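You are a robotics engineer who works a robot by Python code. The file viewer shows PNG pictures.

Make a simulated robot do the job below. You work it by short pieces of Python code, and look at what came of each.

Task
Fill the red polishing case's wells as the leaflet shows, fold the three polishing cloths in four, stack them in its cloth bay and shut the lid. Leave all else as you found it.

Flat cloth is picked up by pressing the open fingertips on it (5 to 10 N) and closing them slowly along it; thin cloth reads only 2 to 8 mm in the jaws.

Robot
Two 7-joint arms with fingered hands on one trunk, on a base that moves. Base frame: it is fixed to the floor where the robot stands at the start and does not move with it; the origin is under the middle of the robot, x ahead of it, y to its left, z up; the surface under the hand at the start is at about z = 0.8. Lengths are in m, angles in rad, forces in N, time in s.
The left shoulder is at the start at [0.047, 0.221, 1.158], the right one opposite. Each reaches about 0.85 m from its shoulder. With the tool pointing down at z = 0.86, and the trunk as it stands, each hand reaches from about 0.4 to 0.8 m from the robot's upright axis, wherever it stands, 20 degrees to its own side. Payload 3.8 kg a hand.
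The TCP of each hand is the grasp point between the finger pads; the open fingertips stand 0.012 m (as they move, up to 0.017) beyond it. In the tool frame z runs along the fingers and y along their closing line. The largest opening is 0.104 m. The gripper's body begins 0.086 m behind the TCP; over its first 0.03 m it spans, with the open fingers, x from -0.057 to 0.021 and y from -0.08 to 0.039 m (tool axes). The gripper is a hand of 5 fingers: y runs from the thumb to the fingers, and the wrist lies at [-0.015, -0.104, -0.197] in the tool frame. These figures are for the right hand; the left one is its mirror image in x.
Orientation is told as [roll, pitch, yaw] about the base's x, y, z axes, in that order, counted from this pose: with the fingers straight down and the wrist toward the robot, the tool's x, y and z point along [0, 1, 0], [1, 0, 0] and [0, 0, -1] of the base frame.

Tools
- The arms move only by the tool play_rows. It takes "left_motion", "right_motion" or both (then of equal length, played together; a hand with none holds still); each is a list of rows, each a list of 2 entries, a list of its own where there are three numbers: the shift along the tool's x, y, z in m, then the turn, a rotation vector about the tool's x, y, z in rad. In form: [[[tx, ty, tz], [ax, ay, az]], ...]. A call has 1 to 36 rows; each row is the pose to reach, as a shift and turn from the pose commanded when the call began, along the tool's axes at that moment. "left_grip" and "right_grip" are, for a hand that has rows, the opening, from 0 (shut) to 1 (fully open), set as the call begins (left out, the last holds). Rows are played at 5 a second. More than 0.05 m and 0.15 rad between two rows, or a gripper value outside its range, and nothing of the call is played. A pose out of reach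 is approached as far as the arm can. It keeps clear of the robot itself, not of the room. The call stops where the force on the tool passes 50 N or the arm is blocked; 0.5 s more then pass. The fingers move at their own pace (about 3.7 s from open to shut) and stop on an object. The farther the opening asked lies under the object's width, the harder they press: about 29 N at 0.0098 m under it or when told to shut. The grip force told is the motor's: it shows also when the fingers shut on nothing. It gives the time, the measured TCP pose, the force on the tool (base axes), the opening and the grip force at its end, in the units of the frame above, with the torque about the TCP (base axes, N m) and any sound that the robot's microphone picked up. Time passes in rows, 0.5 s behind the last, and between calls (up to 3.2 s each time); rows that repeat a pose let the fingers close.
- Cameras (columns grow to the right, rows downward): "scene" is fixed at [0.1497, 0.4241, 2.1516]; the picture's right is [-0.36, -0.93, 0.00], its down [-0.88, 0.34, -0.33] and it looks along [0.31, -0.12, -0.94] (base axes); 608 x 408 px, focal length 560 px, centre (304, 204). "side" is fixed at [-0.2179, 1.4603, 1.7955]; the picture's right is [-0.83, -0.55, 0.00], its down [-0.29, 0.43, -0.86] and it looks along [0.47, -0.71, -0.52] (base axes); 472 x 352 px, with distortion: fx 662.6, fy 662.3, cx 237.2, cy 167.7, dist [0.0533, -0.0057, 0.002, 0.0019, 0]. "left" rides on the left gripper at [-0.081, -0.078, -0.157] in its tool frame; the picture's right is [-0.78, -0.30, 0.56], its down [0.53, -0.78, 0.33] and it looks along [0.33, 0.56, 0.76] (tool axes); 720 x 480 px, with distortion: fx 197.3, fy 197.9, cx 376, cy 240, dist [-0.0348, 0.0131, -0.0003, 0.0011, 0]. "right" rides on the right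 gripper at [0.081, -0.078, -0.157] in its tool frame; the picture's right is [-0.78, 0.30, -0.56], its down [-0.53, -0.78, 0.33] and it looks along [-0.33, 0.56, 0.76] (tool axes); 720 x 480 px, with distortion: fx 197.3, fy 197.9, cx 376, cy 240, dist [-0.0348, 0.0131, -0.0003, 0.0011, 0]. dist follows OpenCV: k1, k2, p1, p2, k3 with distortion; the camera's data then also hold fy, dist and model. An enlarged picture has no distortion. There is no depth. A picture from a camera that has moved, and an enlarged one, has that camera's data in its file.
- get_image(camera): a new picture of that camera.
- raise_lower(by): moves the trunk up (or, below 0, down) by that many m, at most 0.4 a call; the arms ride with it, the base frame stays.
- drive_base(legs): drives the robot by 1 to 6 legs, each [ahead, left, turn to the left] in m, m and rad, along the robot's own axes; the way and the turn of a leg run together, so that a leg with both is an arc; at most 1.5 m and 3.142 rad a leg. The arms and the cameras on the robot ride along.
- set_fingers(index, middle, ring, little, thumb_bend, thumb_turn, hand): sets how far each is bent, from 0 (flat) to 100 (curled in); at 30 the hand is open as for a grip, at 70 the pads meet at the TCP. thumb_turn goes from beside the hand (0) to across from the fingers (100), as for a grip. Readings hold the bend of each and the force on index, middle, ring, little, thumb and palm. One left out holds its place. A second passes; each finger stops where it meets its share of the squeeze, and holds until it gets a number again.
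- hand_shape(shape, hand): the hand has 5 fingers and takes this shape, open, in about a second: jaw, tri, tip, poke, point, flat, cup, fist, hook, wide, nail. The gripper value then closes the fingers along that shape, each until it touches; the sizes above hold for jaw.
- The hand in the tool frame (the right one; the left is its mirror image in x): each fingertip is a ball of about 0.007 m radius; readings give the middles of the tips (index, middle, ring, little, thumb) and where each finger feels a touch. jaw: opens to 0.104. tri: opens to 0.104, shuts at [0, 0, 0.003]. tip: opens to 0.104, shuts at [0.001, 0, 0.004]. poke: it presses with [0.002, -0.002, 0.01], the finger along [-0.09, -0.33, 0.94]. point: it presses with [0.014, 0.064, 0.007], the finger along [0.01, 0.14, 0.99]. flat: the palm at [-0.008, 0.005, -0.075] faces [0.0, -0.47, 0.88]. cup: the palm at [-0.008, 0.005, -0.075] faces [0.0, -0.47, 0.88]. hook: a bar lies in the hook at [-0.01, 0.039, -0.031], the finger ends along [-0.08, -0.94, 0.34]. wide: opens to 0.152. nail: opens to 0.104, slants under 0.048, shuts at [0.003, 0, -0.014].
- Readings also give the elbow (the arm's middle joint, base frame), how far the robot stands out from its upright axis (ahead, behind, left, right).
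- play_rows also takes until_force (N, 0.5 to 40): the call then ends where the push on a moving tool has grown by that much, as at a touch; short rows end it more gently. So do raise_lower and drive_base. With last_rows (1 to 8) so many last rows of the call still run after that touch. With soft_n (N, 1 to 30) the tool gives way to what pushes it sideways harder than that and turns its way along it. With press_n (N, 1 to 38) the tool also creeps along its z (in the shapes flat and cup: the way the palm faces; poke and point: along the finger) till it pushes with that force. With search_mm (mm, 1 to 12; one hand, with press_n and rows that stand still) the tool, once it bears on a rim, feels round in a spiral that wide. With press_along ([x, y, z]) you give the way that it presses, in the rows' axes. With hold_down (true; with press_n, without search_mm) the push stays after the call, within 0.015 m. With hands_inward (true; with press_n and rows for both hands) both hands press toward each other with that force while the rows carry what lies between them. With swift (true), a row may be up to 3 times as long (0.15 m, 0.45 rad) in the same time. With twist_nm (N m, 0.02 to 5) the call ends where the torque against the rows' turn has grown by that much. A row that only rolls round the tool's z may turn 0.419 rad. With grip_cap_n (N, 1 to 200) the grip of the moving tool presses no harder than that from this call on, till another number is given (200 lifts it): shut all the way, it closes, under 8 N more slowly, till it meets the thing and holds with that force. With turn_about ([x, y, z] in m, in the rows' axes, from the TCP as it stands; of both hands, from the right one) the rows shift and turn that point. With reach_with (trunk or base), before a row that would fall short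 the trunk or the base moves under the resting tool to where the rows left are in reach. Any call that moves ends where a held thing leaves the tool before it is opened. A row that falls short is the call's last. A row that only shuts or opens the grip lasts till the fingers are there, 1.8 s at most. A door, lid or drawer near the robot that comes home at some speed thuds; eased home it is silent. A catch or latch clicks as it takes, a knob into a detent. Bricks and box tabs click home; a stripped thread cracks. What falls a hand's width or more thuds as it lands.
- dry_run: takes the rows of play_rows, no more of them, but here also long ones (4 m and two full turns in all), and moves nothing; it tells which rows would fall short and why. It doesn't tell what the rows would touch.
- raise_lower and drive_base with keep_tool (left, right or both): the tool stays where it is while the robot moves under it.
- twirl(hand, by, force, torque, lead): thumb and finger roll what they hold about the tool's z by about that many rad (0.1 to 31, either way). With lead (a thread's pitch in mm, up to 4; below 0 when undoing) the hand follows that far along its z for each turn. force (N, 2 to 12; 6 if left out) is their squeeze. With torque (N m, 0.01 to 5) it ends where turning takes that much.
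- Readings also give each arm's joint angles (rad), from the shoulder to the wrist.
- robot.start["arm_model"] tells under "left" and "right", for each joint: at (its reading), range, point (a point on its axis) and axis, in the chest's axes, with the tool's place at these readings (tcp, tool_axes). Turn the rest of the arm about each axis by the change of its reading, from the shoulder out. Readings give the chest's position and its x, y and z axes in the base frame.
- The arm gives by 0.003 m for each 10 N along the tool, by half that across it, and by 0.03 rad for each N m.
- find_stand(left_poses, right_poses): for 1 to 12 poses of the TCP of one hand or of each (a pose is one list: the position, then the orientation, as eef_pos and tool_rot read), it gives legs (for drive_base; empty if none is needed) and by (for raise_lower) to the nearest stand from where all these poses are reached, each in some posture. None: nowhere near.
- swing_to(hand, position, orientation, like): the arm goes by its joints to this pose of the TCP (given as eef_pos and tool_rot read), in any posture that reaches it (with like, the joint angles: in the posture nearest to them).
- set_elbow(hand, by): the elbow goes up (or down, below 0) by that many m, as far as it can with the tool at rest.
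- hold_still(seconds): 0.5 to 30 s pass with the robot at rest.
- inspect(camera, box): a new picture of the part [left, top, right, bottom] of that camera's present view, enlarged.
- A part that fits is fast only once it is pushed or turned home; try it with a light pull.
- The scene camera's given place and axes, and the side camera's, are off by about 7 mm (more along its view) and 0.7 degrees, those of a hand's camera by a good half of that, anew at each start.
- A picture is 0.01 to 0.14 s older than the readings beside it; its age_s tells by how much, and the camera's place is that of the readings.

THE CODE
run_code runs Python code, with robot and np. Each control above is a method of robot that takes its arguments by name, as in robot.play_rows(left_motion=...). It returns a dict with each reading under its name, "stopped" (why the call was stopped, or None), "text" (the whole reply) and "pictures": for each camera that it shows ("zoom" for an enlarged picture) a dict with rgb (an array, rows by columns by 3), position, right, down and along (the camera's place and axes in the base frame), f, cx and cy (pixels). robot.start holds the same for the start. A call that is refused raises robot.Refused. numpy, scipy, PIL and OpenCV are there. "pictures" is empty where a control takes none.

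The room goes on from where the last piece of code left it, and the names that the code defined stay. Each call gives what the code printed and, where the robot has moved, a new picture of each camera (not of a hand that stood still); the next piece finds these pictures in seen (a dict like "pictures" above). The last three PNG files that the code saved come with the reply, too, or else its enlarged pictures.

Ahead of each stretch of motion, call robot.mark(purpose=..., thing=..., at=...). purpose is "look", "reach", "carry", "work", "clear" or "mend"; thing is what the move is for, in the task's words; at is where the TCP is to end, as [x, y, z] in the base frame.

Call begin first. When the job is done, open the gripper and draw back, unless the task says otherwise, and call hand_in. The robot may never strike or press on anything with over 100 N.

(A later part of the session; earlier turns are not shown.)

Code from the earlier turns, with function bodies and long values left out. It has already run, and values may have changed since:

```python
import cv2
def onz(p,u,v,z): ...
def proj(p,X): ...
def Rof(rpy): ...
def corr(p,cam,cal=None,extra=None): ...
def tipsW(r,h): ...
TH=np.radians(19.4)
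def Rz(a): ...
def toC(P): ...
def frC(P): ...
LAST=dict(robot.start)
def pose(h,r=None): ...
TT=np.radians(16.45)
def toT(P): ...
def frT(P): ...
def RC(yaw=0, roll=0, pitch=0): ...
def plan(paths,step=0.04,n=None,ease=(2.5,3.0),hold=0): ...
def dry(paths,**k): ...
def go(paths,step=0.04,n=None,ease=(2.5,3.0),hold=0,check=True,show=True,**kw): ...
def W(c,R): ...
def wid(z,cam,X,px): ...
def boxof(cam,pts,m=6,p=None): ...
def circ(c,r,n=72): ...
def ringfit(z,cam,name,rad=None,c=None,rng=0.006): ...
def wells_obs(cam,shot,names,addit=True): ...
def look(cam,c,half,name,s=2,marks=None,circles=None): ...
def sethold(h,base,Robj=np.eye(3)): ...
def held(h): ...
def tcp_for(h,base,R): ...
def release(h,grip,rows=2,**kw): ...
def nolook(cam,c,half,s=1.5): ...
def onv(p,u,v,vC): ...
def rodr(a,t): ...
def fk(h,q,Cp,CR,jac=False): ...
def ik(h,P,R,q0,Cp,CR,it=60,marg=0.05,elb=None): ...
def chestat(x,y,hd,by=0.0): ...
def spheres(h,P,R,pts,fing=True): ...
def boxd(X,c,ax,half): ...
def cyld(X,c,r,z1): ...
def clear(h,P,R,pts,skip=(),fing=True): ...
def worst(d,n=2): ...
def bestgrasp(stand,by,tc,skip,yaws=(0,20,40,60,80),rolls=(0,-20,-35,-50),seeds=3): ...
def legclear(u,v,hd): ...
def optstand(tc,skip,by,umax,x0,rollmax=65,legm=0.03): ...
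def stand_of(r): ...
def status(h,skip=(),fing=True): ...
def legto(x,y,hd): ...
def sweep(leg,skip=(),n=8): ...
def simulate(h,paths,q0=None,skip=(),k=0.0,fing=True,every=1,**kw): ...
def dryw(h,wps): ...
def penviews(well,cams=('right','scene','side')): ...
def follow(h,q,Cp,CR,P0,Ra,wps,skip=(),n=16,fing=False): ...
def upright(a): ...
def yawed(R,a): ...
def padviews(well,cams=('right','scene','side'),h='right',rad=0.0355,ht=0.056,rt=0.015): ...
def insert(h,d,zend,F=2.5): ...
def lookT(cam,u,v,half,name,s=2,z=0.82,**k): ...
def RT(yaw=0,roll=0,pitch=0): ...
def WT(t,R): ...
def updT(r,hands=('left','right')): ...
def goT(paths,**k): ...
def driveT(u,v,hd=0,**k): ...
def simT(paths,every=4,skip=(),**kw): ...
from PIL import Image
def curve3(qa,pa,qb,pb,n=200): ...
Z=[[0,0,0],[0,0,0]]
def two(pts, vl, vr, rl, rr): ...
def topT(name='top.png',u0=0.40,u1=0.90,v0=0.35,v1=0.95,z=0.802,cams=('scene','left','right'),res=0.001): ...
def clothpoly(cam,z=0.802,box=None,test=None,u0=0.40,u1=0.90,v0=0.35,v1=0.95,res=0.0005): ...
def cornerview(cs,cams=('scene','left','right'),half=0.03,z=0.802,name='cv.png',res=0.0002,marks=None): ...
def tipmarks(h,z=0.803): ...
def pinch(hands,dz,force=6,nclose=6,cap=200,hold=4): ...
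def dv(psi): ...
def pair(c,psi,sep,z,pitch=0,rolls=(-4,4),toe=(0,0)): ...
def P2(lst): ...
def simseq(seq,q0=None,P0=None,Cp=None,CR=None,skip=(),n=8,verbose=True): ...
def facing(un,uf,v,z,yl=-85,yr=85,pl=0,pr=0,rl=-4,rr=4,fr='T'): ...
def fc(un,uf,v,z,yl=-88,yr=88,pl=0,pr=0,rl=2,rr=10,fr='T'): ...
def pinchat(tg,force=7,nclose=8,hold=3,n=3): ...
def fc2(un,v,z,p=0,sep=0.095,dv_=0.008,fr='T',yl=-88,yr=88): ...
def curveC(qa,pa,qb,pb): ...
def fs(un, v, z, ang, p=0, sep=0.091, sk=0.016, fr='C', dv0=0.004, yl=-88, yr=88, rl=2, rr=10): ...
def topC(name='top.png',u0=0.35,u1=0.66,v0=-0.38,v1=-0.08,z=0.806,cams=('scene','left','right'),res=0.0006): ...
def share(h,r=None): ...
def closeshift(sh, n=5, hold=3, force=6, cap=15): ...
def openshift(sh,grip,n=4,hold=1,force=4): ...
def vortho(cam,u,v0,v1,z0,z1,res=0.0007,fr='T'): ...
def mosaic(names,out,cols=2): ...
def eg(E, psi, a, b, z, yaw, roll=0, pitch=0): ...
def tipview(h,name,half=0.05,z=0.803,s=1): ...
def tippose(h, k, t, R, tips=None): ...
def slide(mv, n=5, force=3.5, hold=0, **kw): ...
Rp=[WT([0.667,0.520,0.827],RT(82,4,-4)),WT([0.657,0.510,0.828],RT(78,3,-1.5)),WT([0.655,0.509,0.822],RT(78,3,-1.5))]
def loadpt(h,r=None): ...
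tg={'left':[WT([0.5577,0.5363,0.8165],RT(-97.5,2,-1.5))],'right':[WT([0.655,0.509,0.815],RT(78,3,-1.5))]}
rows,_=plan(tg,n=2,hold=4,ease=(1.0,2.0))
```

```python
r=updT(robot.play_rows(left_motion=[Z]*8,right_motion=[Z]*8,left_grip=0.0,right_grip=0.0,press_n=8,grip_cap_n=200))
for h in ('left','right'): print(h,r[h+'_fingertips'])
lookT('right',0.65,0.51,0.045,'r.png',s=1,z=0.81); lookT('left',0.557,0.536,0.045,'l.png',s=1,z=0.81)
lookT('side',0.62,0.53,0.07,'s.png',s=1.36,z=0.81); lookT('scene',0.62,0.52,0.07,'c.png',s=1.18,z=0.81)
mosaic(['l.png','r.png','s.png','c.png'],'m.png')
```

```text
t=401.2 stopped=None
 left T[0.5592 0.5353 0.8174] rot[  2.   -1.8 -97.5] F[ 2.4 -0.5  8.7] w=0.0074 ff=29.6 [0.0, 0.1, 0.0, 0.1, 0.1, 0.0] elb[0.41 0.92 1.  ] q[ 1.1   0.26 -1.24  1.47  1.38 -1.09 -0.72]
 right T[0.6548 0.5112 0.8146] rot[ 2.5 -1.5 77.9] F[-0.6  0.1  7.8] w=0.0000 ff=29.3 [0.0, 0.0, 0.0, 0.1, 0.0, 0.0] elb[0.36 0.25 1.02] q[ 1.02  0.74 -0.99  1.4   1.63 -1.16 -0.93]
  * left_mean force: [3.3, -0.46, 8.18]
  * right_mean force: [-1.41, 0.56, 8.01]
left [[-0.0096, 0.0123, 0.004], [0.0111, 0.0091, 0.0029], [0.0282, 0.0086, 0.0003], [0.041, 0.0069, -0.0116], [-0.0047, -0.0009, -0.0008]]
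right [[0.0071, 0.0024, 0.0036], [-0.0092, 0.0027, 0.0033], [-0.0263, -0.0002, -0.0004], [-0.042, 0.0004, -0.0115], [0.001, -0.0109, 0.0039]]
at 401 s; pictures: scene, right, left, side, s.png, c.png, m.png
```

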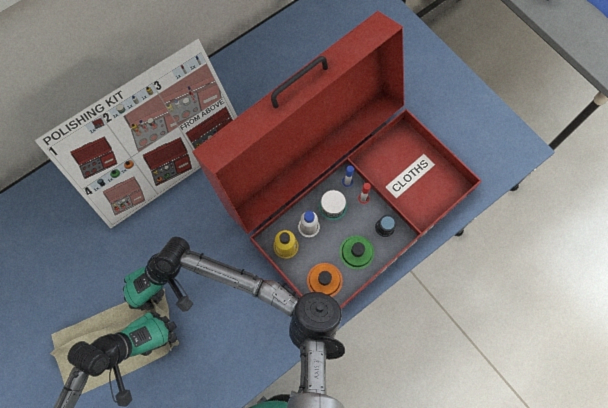

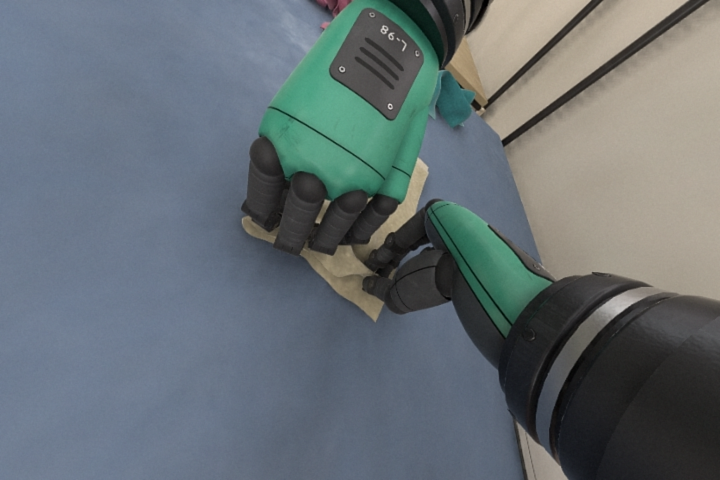

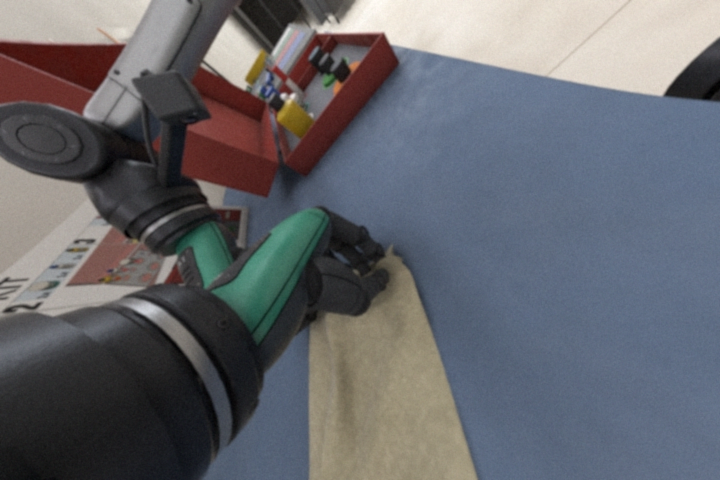

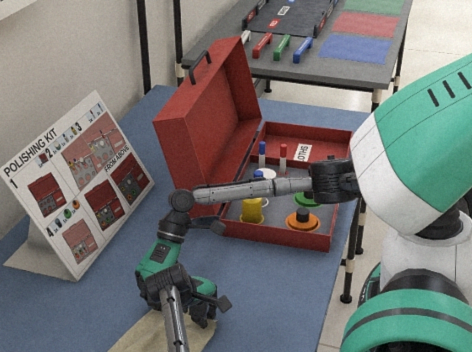

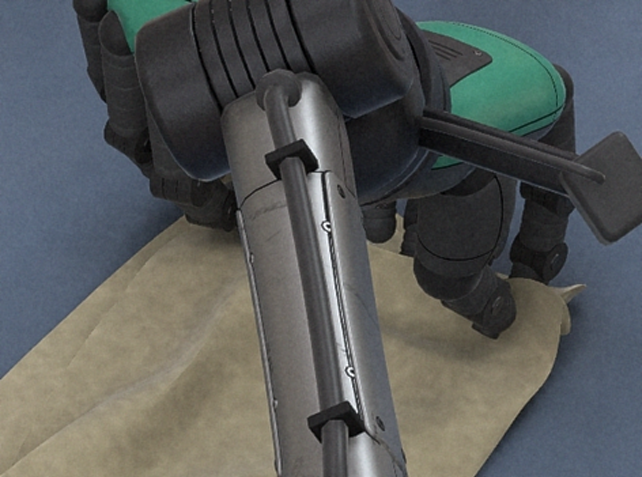

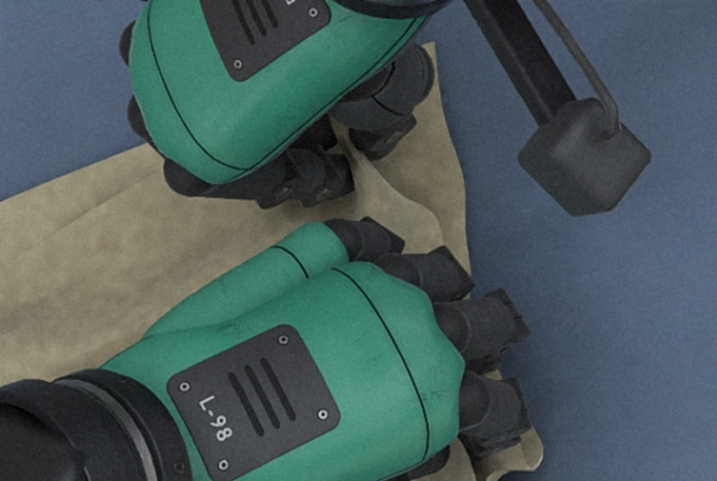

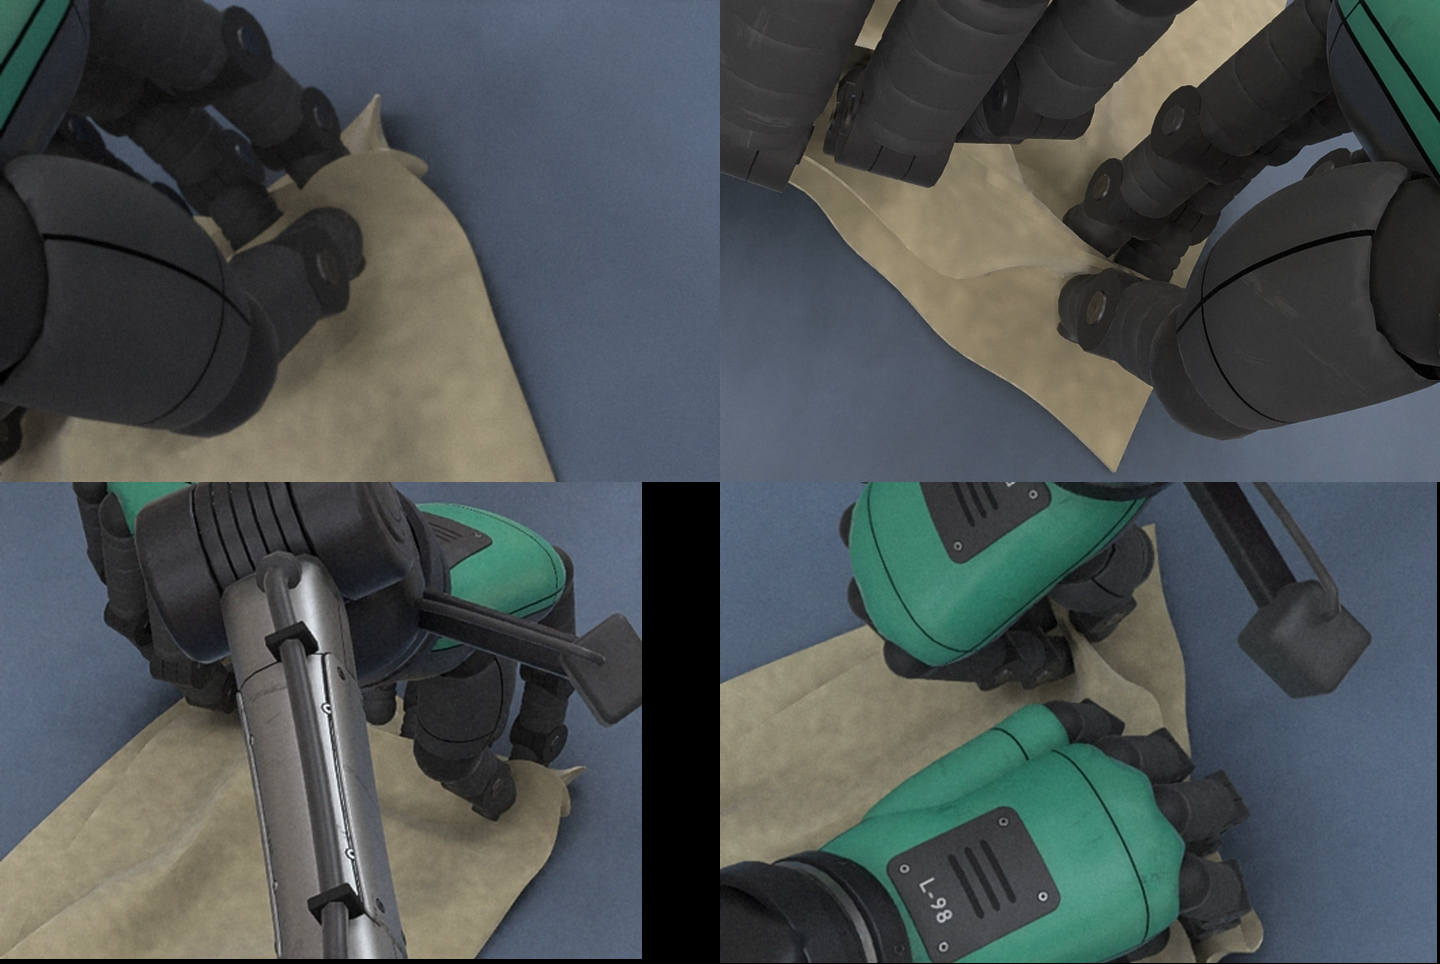

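```python
robot.mark(purpose='carry',thing='beige polishing cloth',at=frT([0.653,0.512,0.86]).tolist())
goT({'left':[WT([0.5605,0.535,0.86],RT(-97.5,2,-1.5))],'right':[WT([0.653,0.512,0.858],RT(78,3,-1.5))]},n=4,hold=1,grip_cap_n=20)
for h in ('left','right'): print(h,LAST[h+'_fingertips'])
lookT('right',0.65,0.51,0.06,'r.png',s=1,z=0.84); lookT('left',0.57,0.536,0.06,'l.png',s=1,z=0.84)
lookT('side',0.62,0.53,0.09,'s.png',s=1.36,z=0.83); lookT('scene',0.62,0.52,0.09,'c.png',s=1.18,z=0.83)
mosaic(['l.png','r.png','s.png','c.png'],'m.png')
```

```text
t=403.1 stopped=None
 left T[0.5592 0.5354 0.8543] rot[  2.1  -1.1 -97.6] F[ 1.2 -0.9 -0.1] w=0.0030 ff=20.2 [0.1, 0.1, 0.1, 0.0, 0.0, 0.1] elb[0.41 0.92 1.01] q[ 1.15  0.26 -1.21  1.52  1.39 -1.16 -0.66]
 right T[0.6525 0.5104 0.853 ] rot[ 3.3 -1.6 77.9] F[-1.3  1.  -0.2] w=0.0000 ff=19.5 [0.1, 0.0, 0.0, 0.0, 0.0, 0.0] elb[0.36 0.25 1.04] q[ 1.06  0.76 -0.96  1.46  1.65 -1.23 -0.86]
left [[-0.0064, 0.0131, 0.006], [0.0115, 0.0083, 0.0038], [0.0284, 0.0052, 0.0009], [0.0417, 0.0053, -0.0119], [-0.0034, -0.0009, -0.0009]]
right [[0.007, 0.0041, 0.0038], [-0.0121, 0.004, 0.0041], [-0.0263, -0.0002, -0.0004], [-0.042, 0.0004, -0.0115], [-0.0001, -0.0112, 0.003]]
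at 404 s; pictures: scene, right, left, side, s.png, c.png, m.png
```

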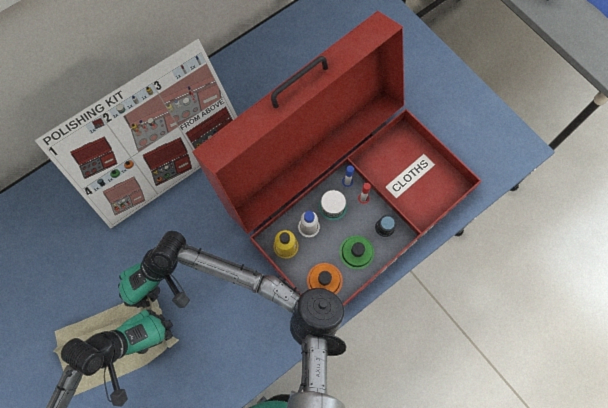

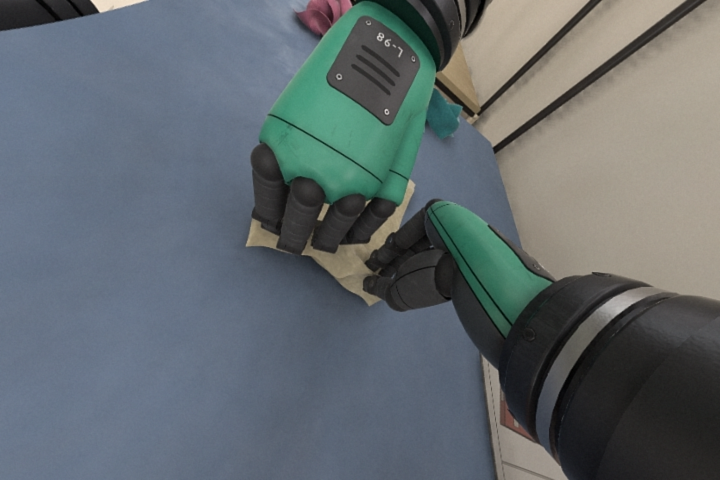

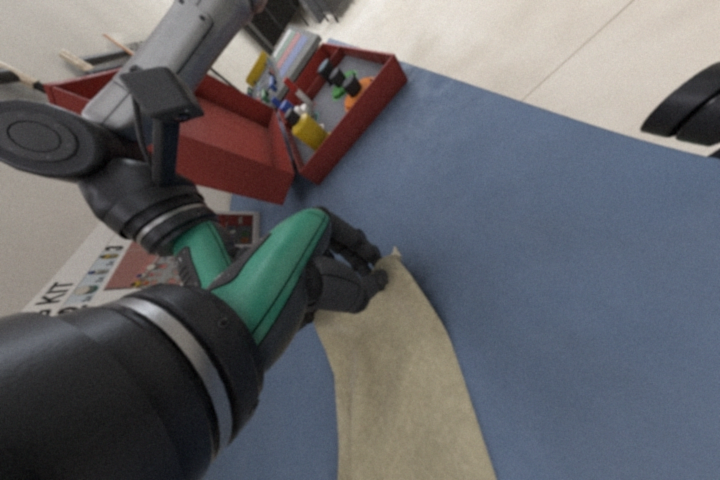

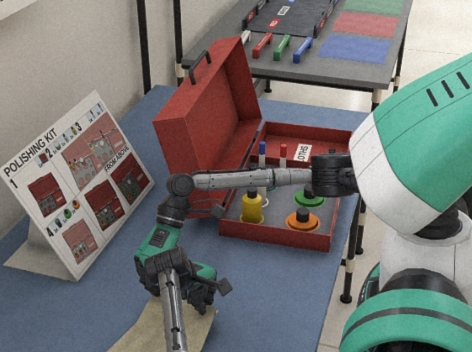

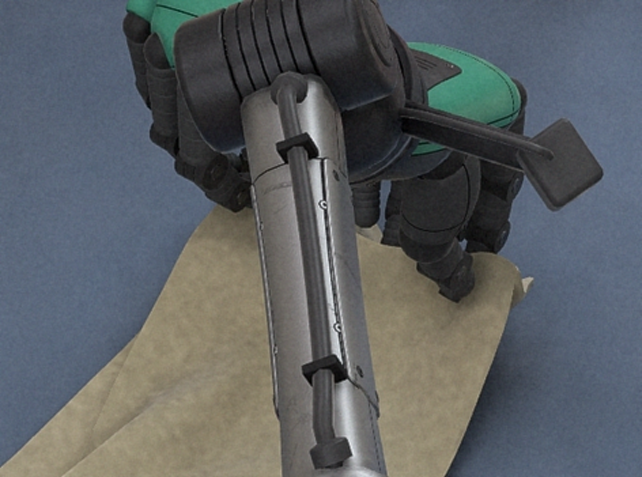

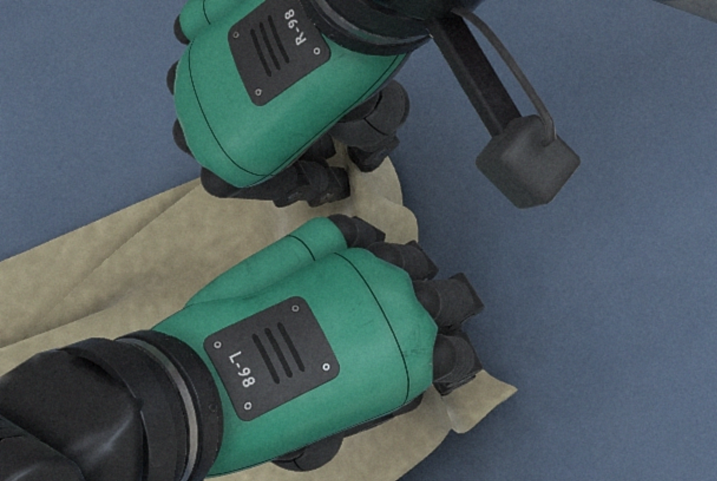

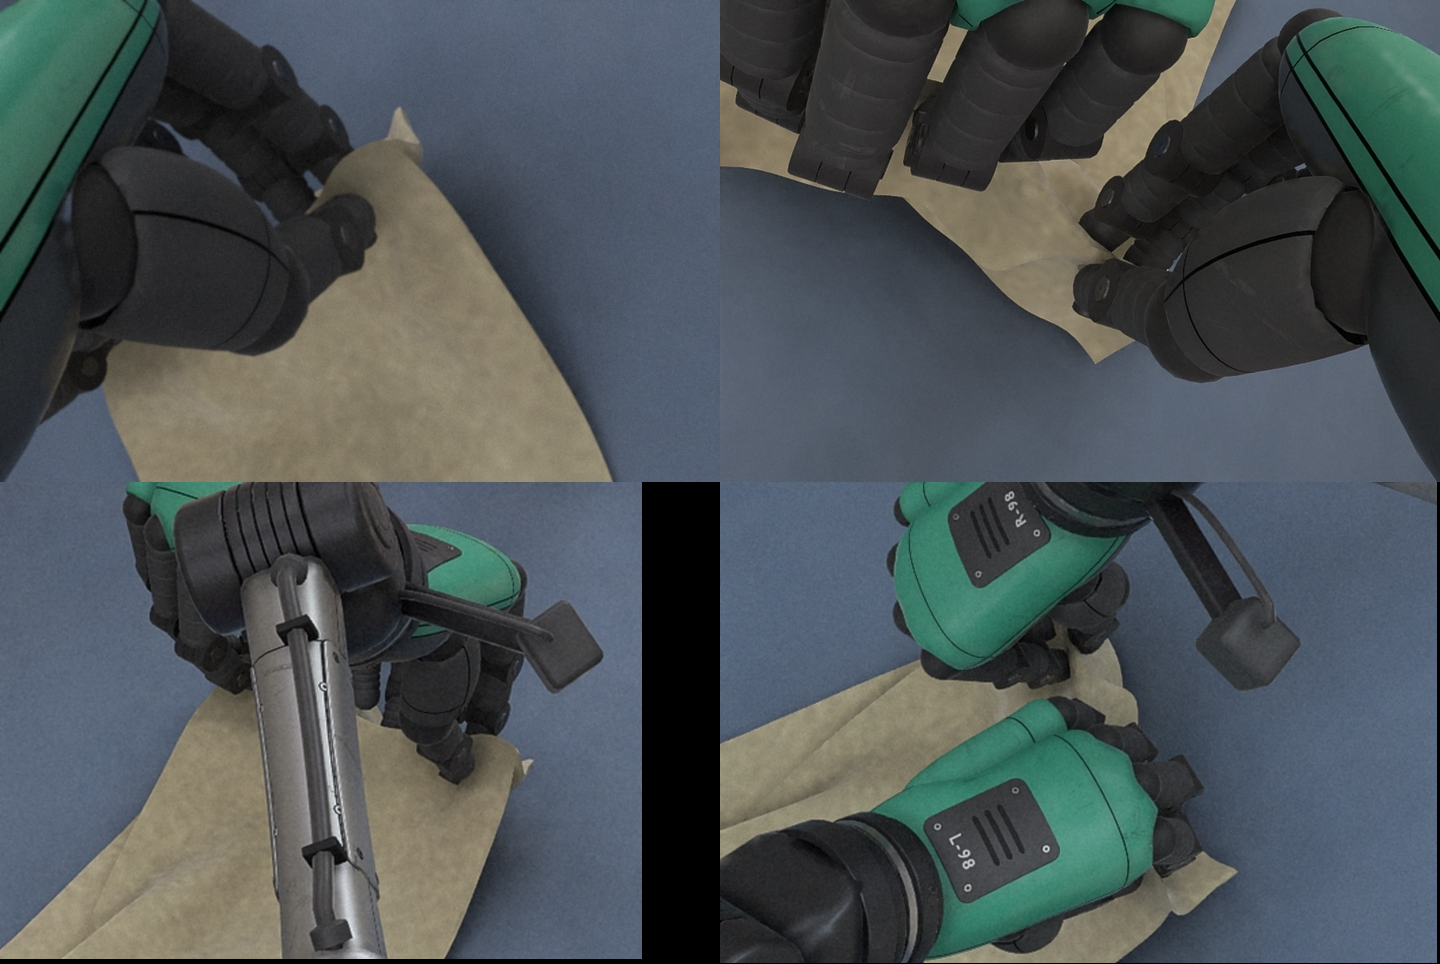

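```python
qb=corr(lookT('right',0.65,0.50,0.04,'r.png',s=1.5,z=0.835),'right'); qc=corr(lookT('scene',0.65,0.5,0.04,'c.png',s=1.77,z=0.835),'scene')
mosaic(['r.png','c.png'],'m.png')
qb0=corr(lookT('right',0.65,0.51,0.06,'r0.png',s=1,z=0.84),'right')
for z in (0.802,0.815,0.83,0.84): print(z,[np.round(toT(onz(qb0,*p,z))[:2],3) for p in [(375,362),(345,328),(270,270),(185,198)]])
Image.open('m.png').save('m.png')
```

```text
0.802 [array([0.678, 0.49 ]), array([0.664, 0.499]), array([0.633, 0.512]), array([0.599, 0.528])]
0.815 [array([0.671, 0.487]), array([0.658, 0.496]), array([0.629, 0.508]), array([0.597, 0.523])]
0.83 [array([0.663, 0.484]), array([0.651, 0.492]), array([0.624, 0.503]), array([0.594, 0.516])]
0.84 [array([0.657, 0.482]), array([0.646, 0.489]), array([0.621, 0.499]), array([0.593, 0.512])]
at 410 s; pictures: r.png, c.png, r0.png
```

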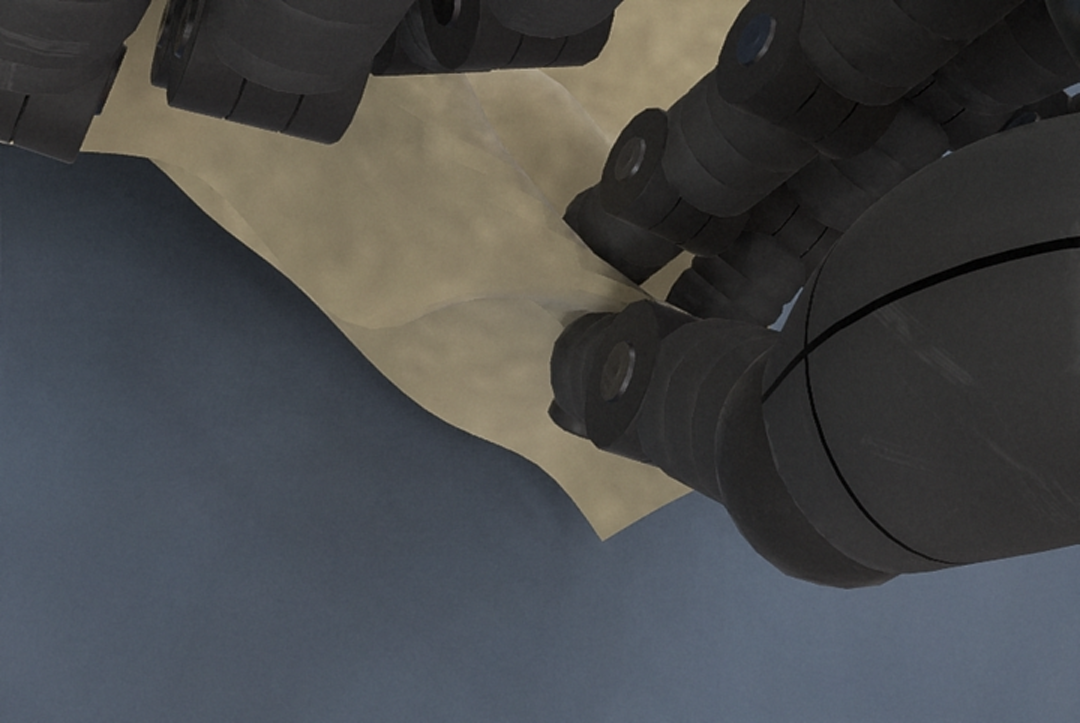

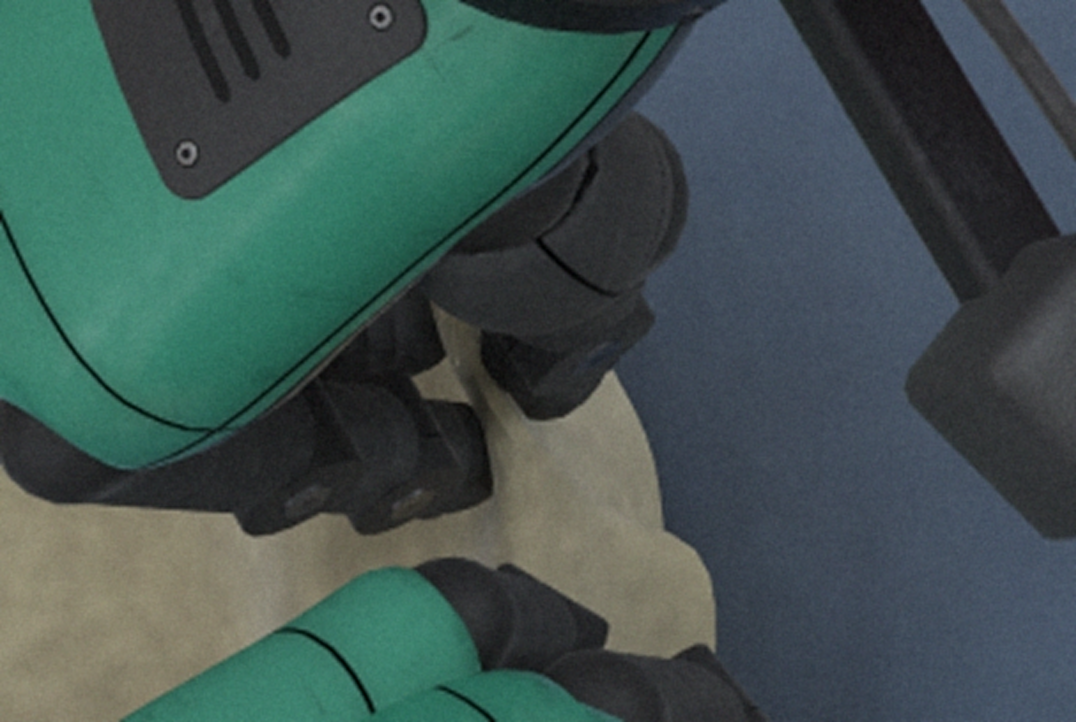

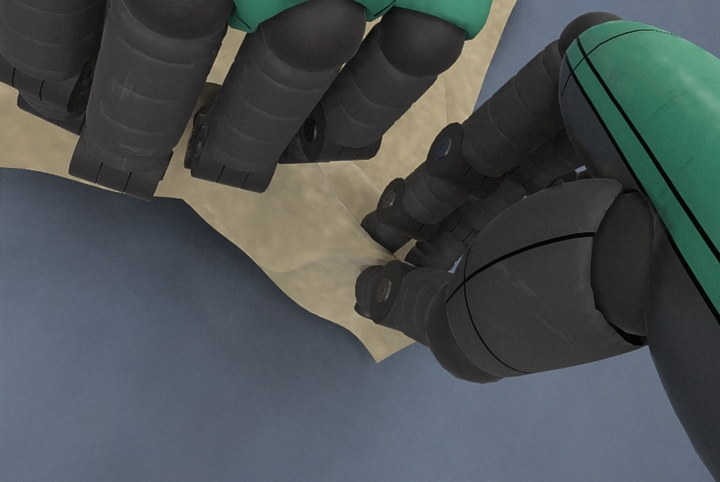

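```python
OFF={'left':np.array([-0.003,0.006,0.003]),'right':np.array([0.0,-0.003,0.003])}
def fp(u,v,z,psi=0,p=0,sep=0.096,dz=0.0,rl=2,rr=6,fr='T',yl=-86,yr=90,pr=None):
    # facing grip given by the middle of the two pinch points; dz: far pinch higher than near one
    d,l=dv(psi); Rf=RT if fr=='T' else RC; f=frT if fr=='T' else frC; c=np.array([u,v]); s=np.sqrt(sep**2-dz**2)
    Rl=Rf(psi+yl,rl,p); Rr=Rf(psi+yr,rr,p if pr is None else pr)
    return (f([*(c-d*s/2),z-dz/2])-Rl@OFF['left'],Rl),(f([*(c+d*s/2),z+dz/2])-Rr@OFF['right'],Rr)
def pinchpts(fr='T'):
    g=toT if fr=='T' else toC; return [g(pose(h)[0]+pose(h)[1]@OFF[h]) for h in ('left','right')]
a,b=pinchpts(); print(a,b,np.linalg.norm(a-b))
path=[fp(0.603,0.53,0.90,-12,-3,0.095,rr=4),fp(0.60,0.555,0.97,-9,-7,0.095,rr=6)]
simT(P2(path))
goT(P2(path),step=0.03,hold=1)
lookT('right',0.63,0.56,0.12,'r.png',s=1,z=0.89); lookT('left',0.6,0.58,0.12,'l.png',s=1,z=0.89)
lookT('side',0.62,0.6,0.14,'s.png',s=1.36,z=0.87); lookT('scene',0.62,0.6,0.14,'c.png',s=1.18,z=0.87)
mosaic(['l.png','r.png','s.png','c.png'],'m.png')
```

```text
[0.5555 0.5297 0.8513] [0.6517 0.5076 0.8499] 0.09866333797365548
sim rows 6 err 0.000 room (0.109, 'right', 0, 'table', 'hand') hands (0.023, 1, 'hand', 'hand') {'left': array([ 1.24,  0.39, -1.04,  1.71,  1.53, -1.26, -0.54]), 'right': array([ 1.22,  0.71, -0.89,  1.5 ,  1.77, -1.38, -0.72])}
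t=414.8 stopped=None
 left T[0.5572 0.5692 0.9723] rot[  1.8  -7.2 -95.1] F[ 0.1 -0.1  0.1] w=0.0030 ff=20.5 [0.1, 0.0, 0.0, 0.0, 0.1, 0.0] elb[0.42 0.96 1.05] q[ 1.25  0.39 -1.04  1.71  1.54 -1.25 -0.54]
 right T[0.648  0.55   0.9741] rot[ 6.  -7.  80.4] F[-0.2  0.2 -0.2] w=0.0000 ff=20.1 [0.0, 0.1, 0.0, 0.0, 0.0, 0.0] elb[0.39 0.26 1.07] q[ 1.23  0.71 -0.89  1.5   1.77 -1.38 -0.72]
at 416 s; pictures: scene, right, left, side, s.png, c.png, m.png
```

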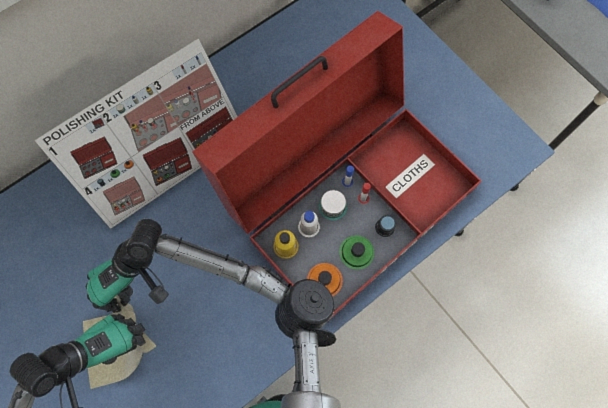

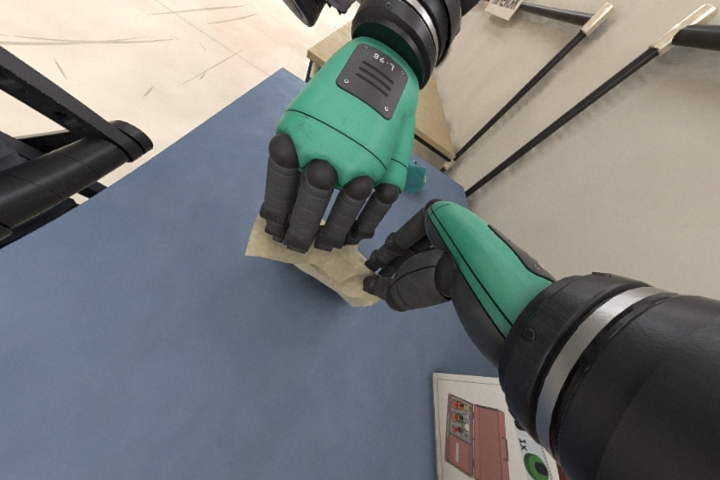

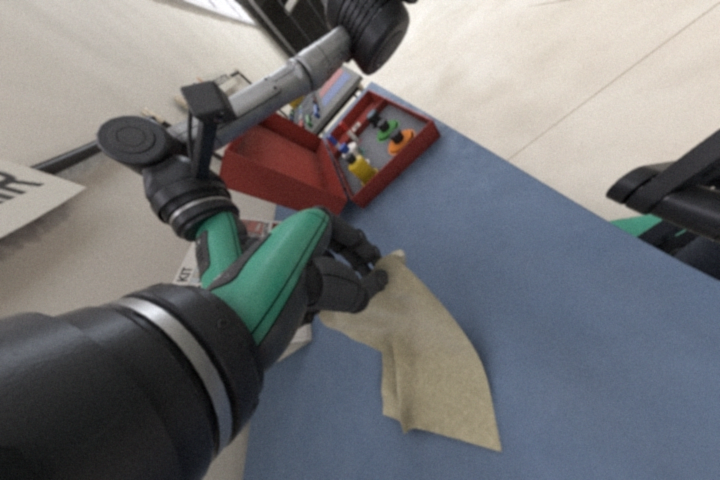

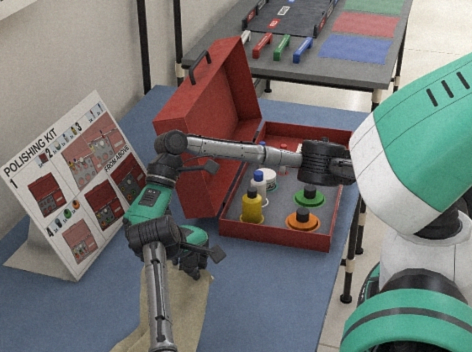

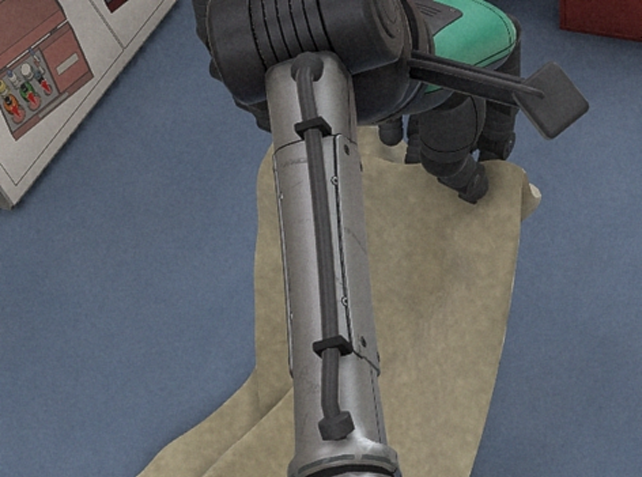

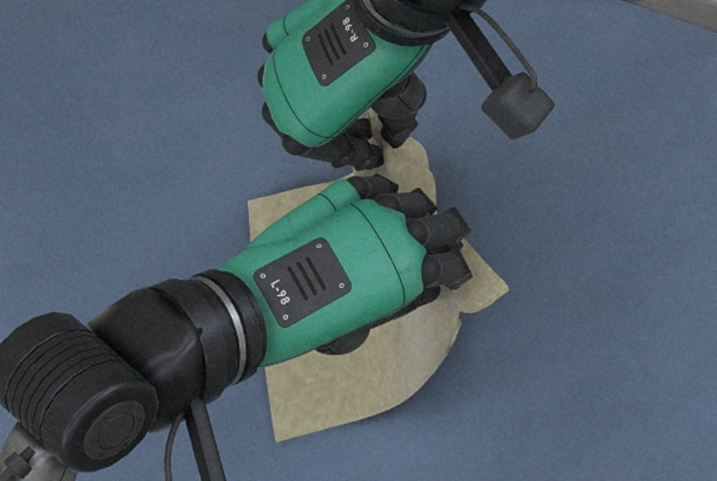

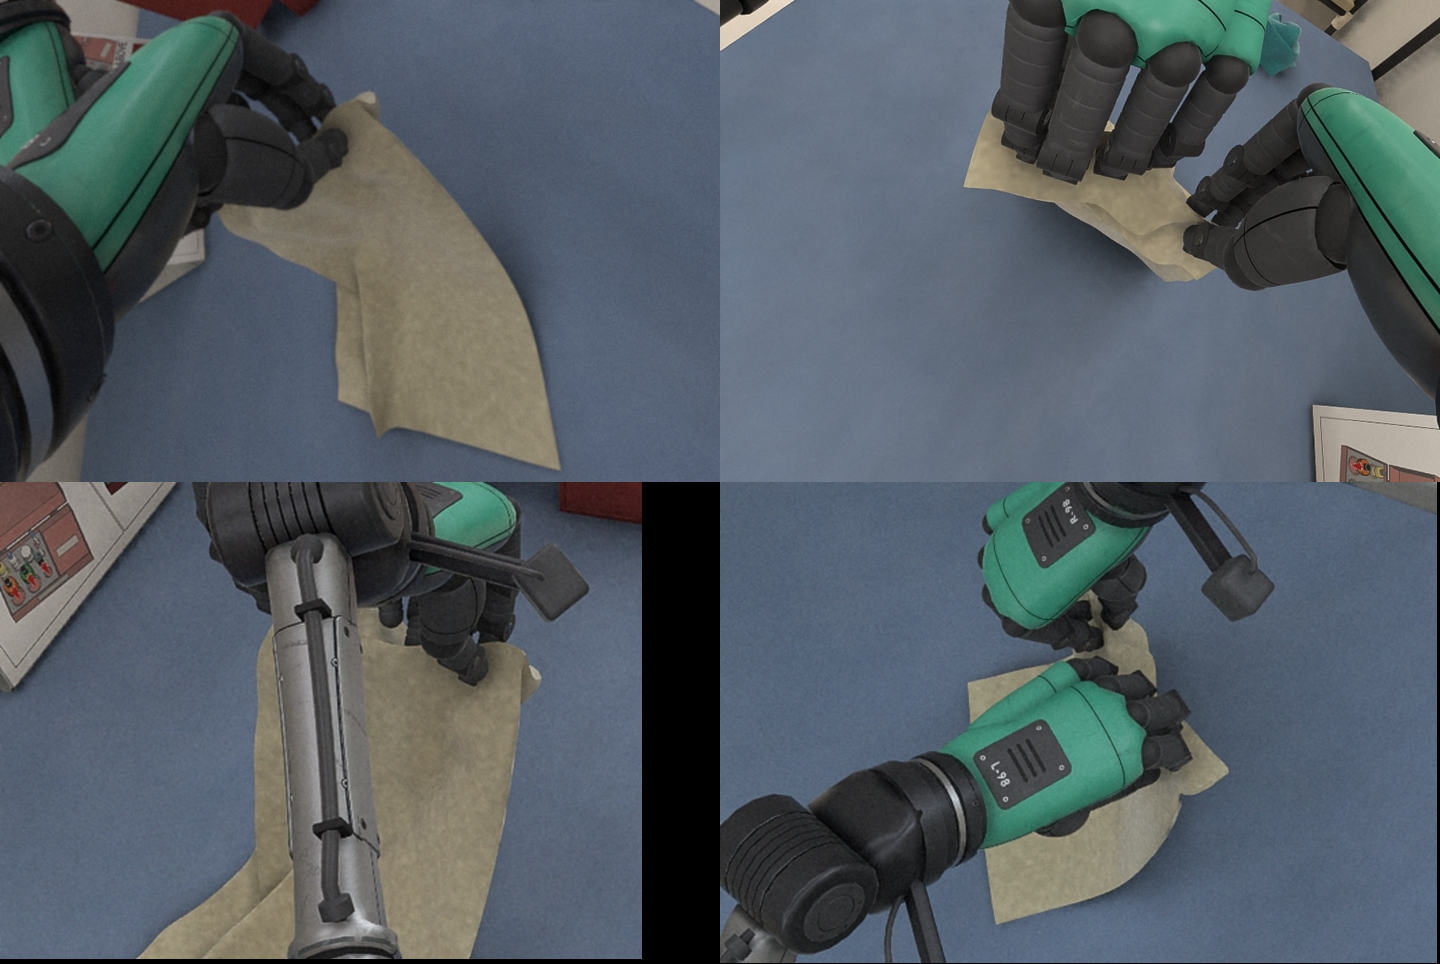

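```python
path=[fp(0.595,0.585,1.06,-5,-12,0.095,rr=8),fp(0.586,0.605,1.15,-1,-18,0.095,rr=9),fp(0.578,0.61,1.21,0,-22,0.095,rr=10)]
simT(P2(path)); print(dry(P2(path),step=0.035))
goT(P2(path),step=0.035,hold=3)
lookT('right',0.6,0.61,0.14,'r.png',s=1,z=1.07); lookT('left',0.6,0.61,0.14,'l.png',s=1,z=1.07)
lookT('side',0.6,0.61,0.16,'s.png',s=1.36,z=1.07); lookT('scene',0.6,0.61,0.14,'c.png',s=1.18,z=1.07)
mosaic(['l.png','r.png','s.png','c.png'],'m.png')
```

```text
sim rows 9 err 0.000 room (0.139, 'right', 0, 'lid', 'wrist') hands (0.026, 6, 'fing', 'fing') {'left': array([ 1.49,  0.5 , -0.7 ,  1.82,  1.78, -1.34, -0.23]), 'right': array([ 1.6 ,  0.48, -0.74,  1.26,  2.02, -1.58, -0.53])}
every row is in reach (10 rows)
t=421.9 stopped=None
 left T[0.5325 0.6152 1.2106] rot[  2.4 -21.8 -86.8] F[-0.1 -0.1  0.1] w=0.0030 ff=19.8 [0.0, 0.0, 0.1, 0.0, 0.0, 0.1] elb[0.42 1.   1.12] q[ 1.49  0.49 -0.7   1.82  1.77 -1.35 -0.22]
 right T[0.6263 0.6121 1.2135] rot[ 10.5 -21.6  85.9] F[-0.1 -0.1  0.1] w=0.0000 ff=19.8 [0.0, 0.0, 0.0, 0.1, 0.0, 0.1] elb[0.44 0.32 1.15] q[ 1.59  0.47 -0.72  1.26  2.   -1.58 -0.53]
  * left_mean force: [-0.07, -0.07, 0.22]
  * right_mean force: [-0.01, -0.11, 0.06]
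at 423 s; pictures: scene, right, left, side, s.png, c.png, m.png
```

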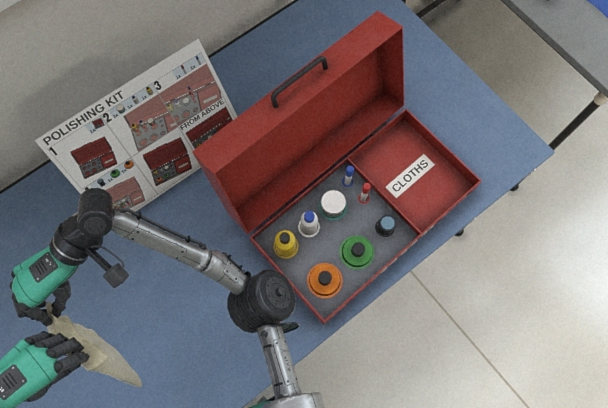

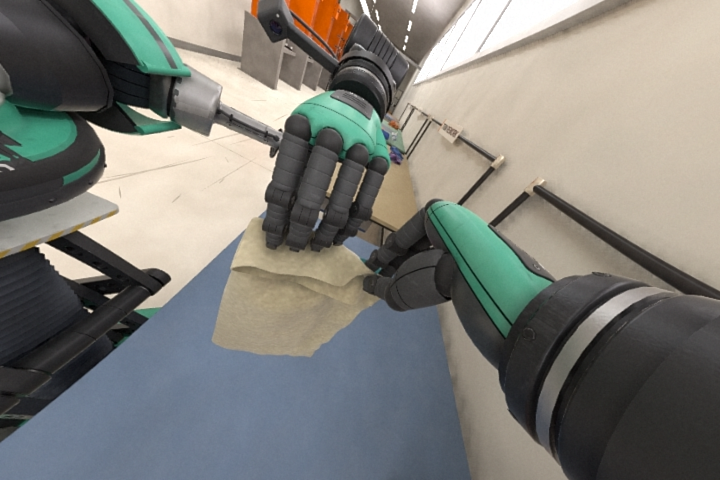

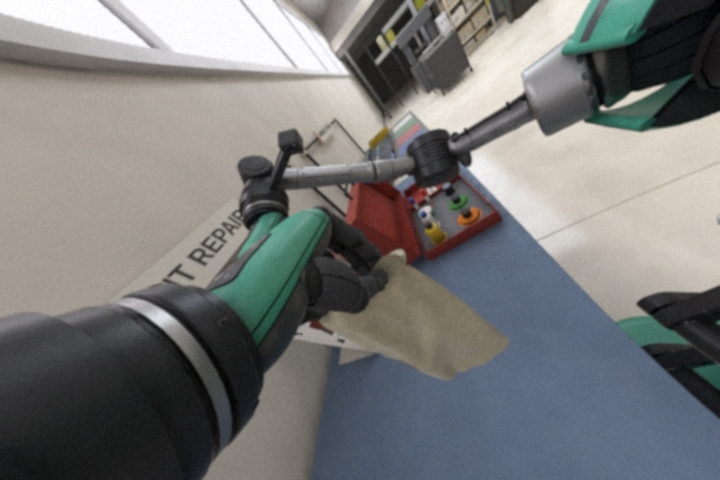

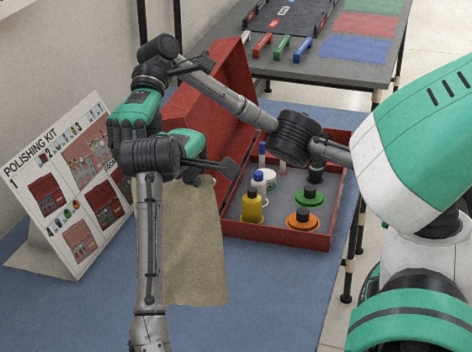

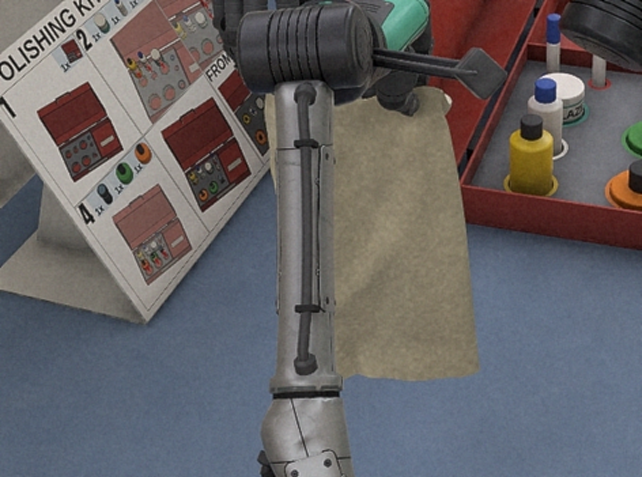

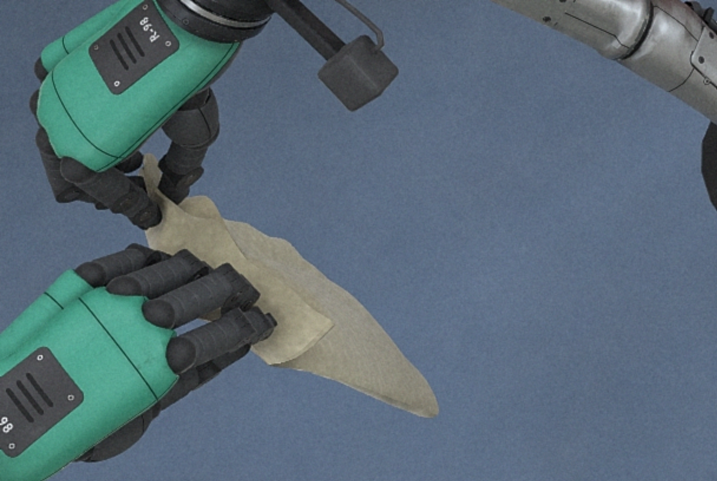

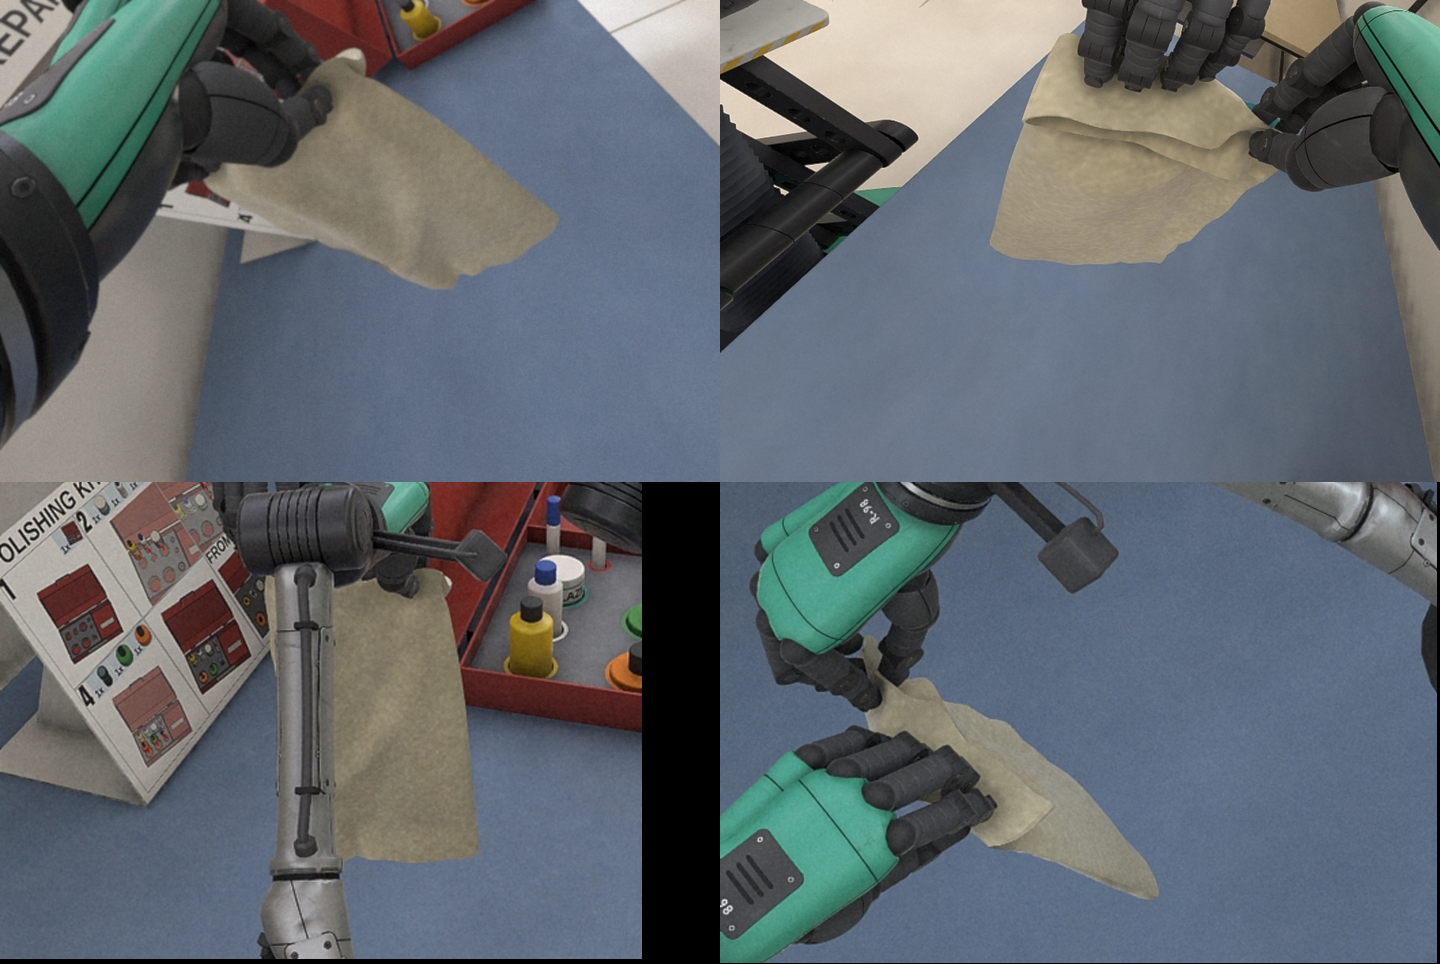

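```python
qa=corr(lookT('left',0.57,0.61,0.085,'l.png',s=1.4,z=0.98),'left'); qb=corr(lookT('right',0.57,0.61,0.085,'r.png',s=1.4,z=0.98),'right')
def uortho(cam,v,u0,u1,z0,z1,res=0.0006,fr='T'):
    f=frT if fr=='T' else frC
    pts=np.array([f([u,v,z]) for u in np.linspace(u0,u1,4) for z in np.linspace(z0,z1,4)])
    try: p=robot.inspect(camera=cam,box=boxof(cam,pts,0))['pictures']['zoom']
    except Exception as e: p=robot.get_image(camera=cam)['pictures'][cam]
    q=corr(p,cam); zs=np.arange(z1,z0,-res); us=np.arange(u1,u0,-res); Zg,Ug=np.meshgrid(zs,us,indexing='ij')
    P=np.stack([Ug,np.full_like(Zg,v),Zg],-1).reshape(-1,3)@Rz(TT if fr=='T' else TH).T
    uv=proj(q,P); D=P-q['position']; uv[(D@q['along'])/np.linalg.norm(D,axis=1)<0.3]=-100
    uv=uv.reshape(len(zs),len(us),2).astype(np.float32); im=cv2.remap(p['rgb'],uv[...,0],uv[...,1],cv2.INTER_CUBIC); ov=im.copy()
    for g in np.arange(np.ceil(z0/.05)*.05,z1,.05):
        r_=int((z1-g)/res); cv2.line(ov,(0,r_),(len(us),r_),(255,255,0),1); cv2.putText(im,'%.2f'%g,(2,r_-2),0,.45,(255,255,0),1)
    for g in np.arange(np.ceil(u0/.05)*.05,u1,.05):
        c_=int((u1-g)/res); cv2.line(ov,(c_,0),(c_,len(zs)),(255,255,0),1); cv2.putText(im,'%.2f'%g,(c_+2,12),0,.45,(255,255,0),1)
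    return cv2.addWeighted(im,.75,ov,.25,0)
Image.fromarray(np.concatenate([uortho(c,0.612,0.46,0.70,0.90,1.24) for c in ('left','side','right','scene')],1)).save('v.png')
```

```text
at 425 s; pictures: l.png, r.png, v.png
```

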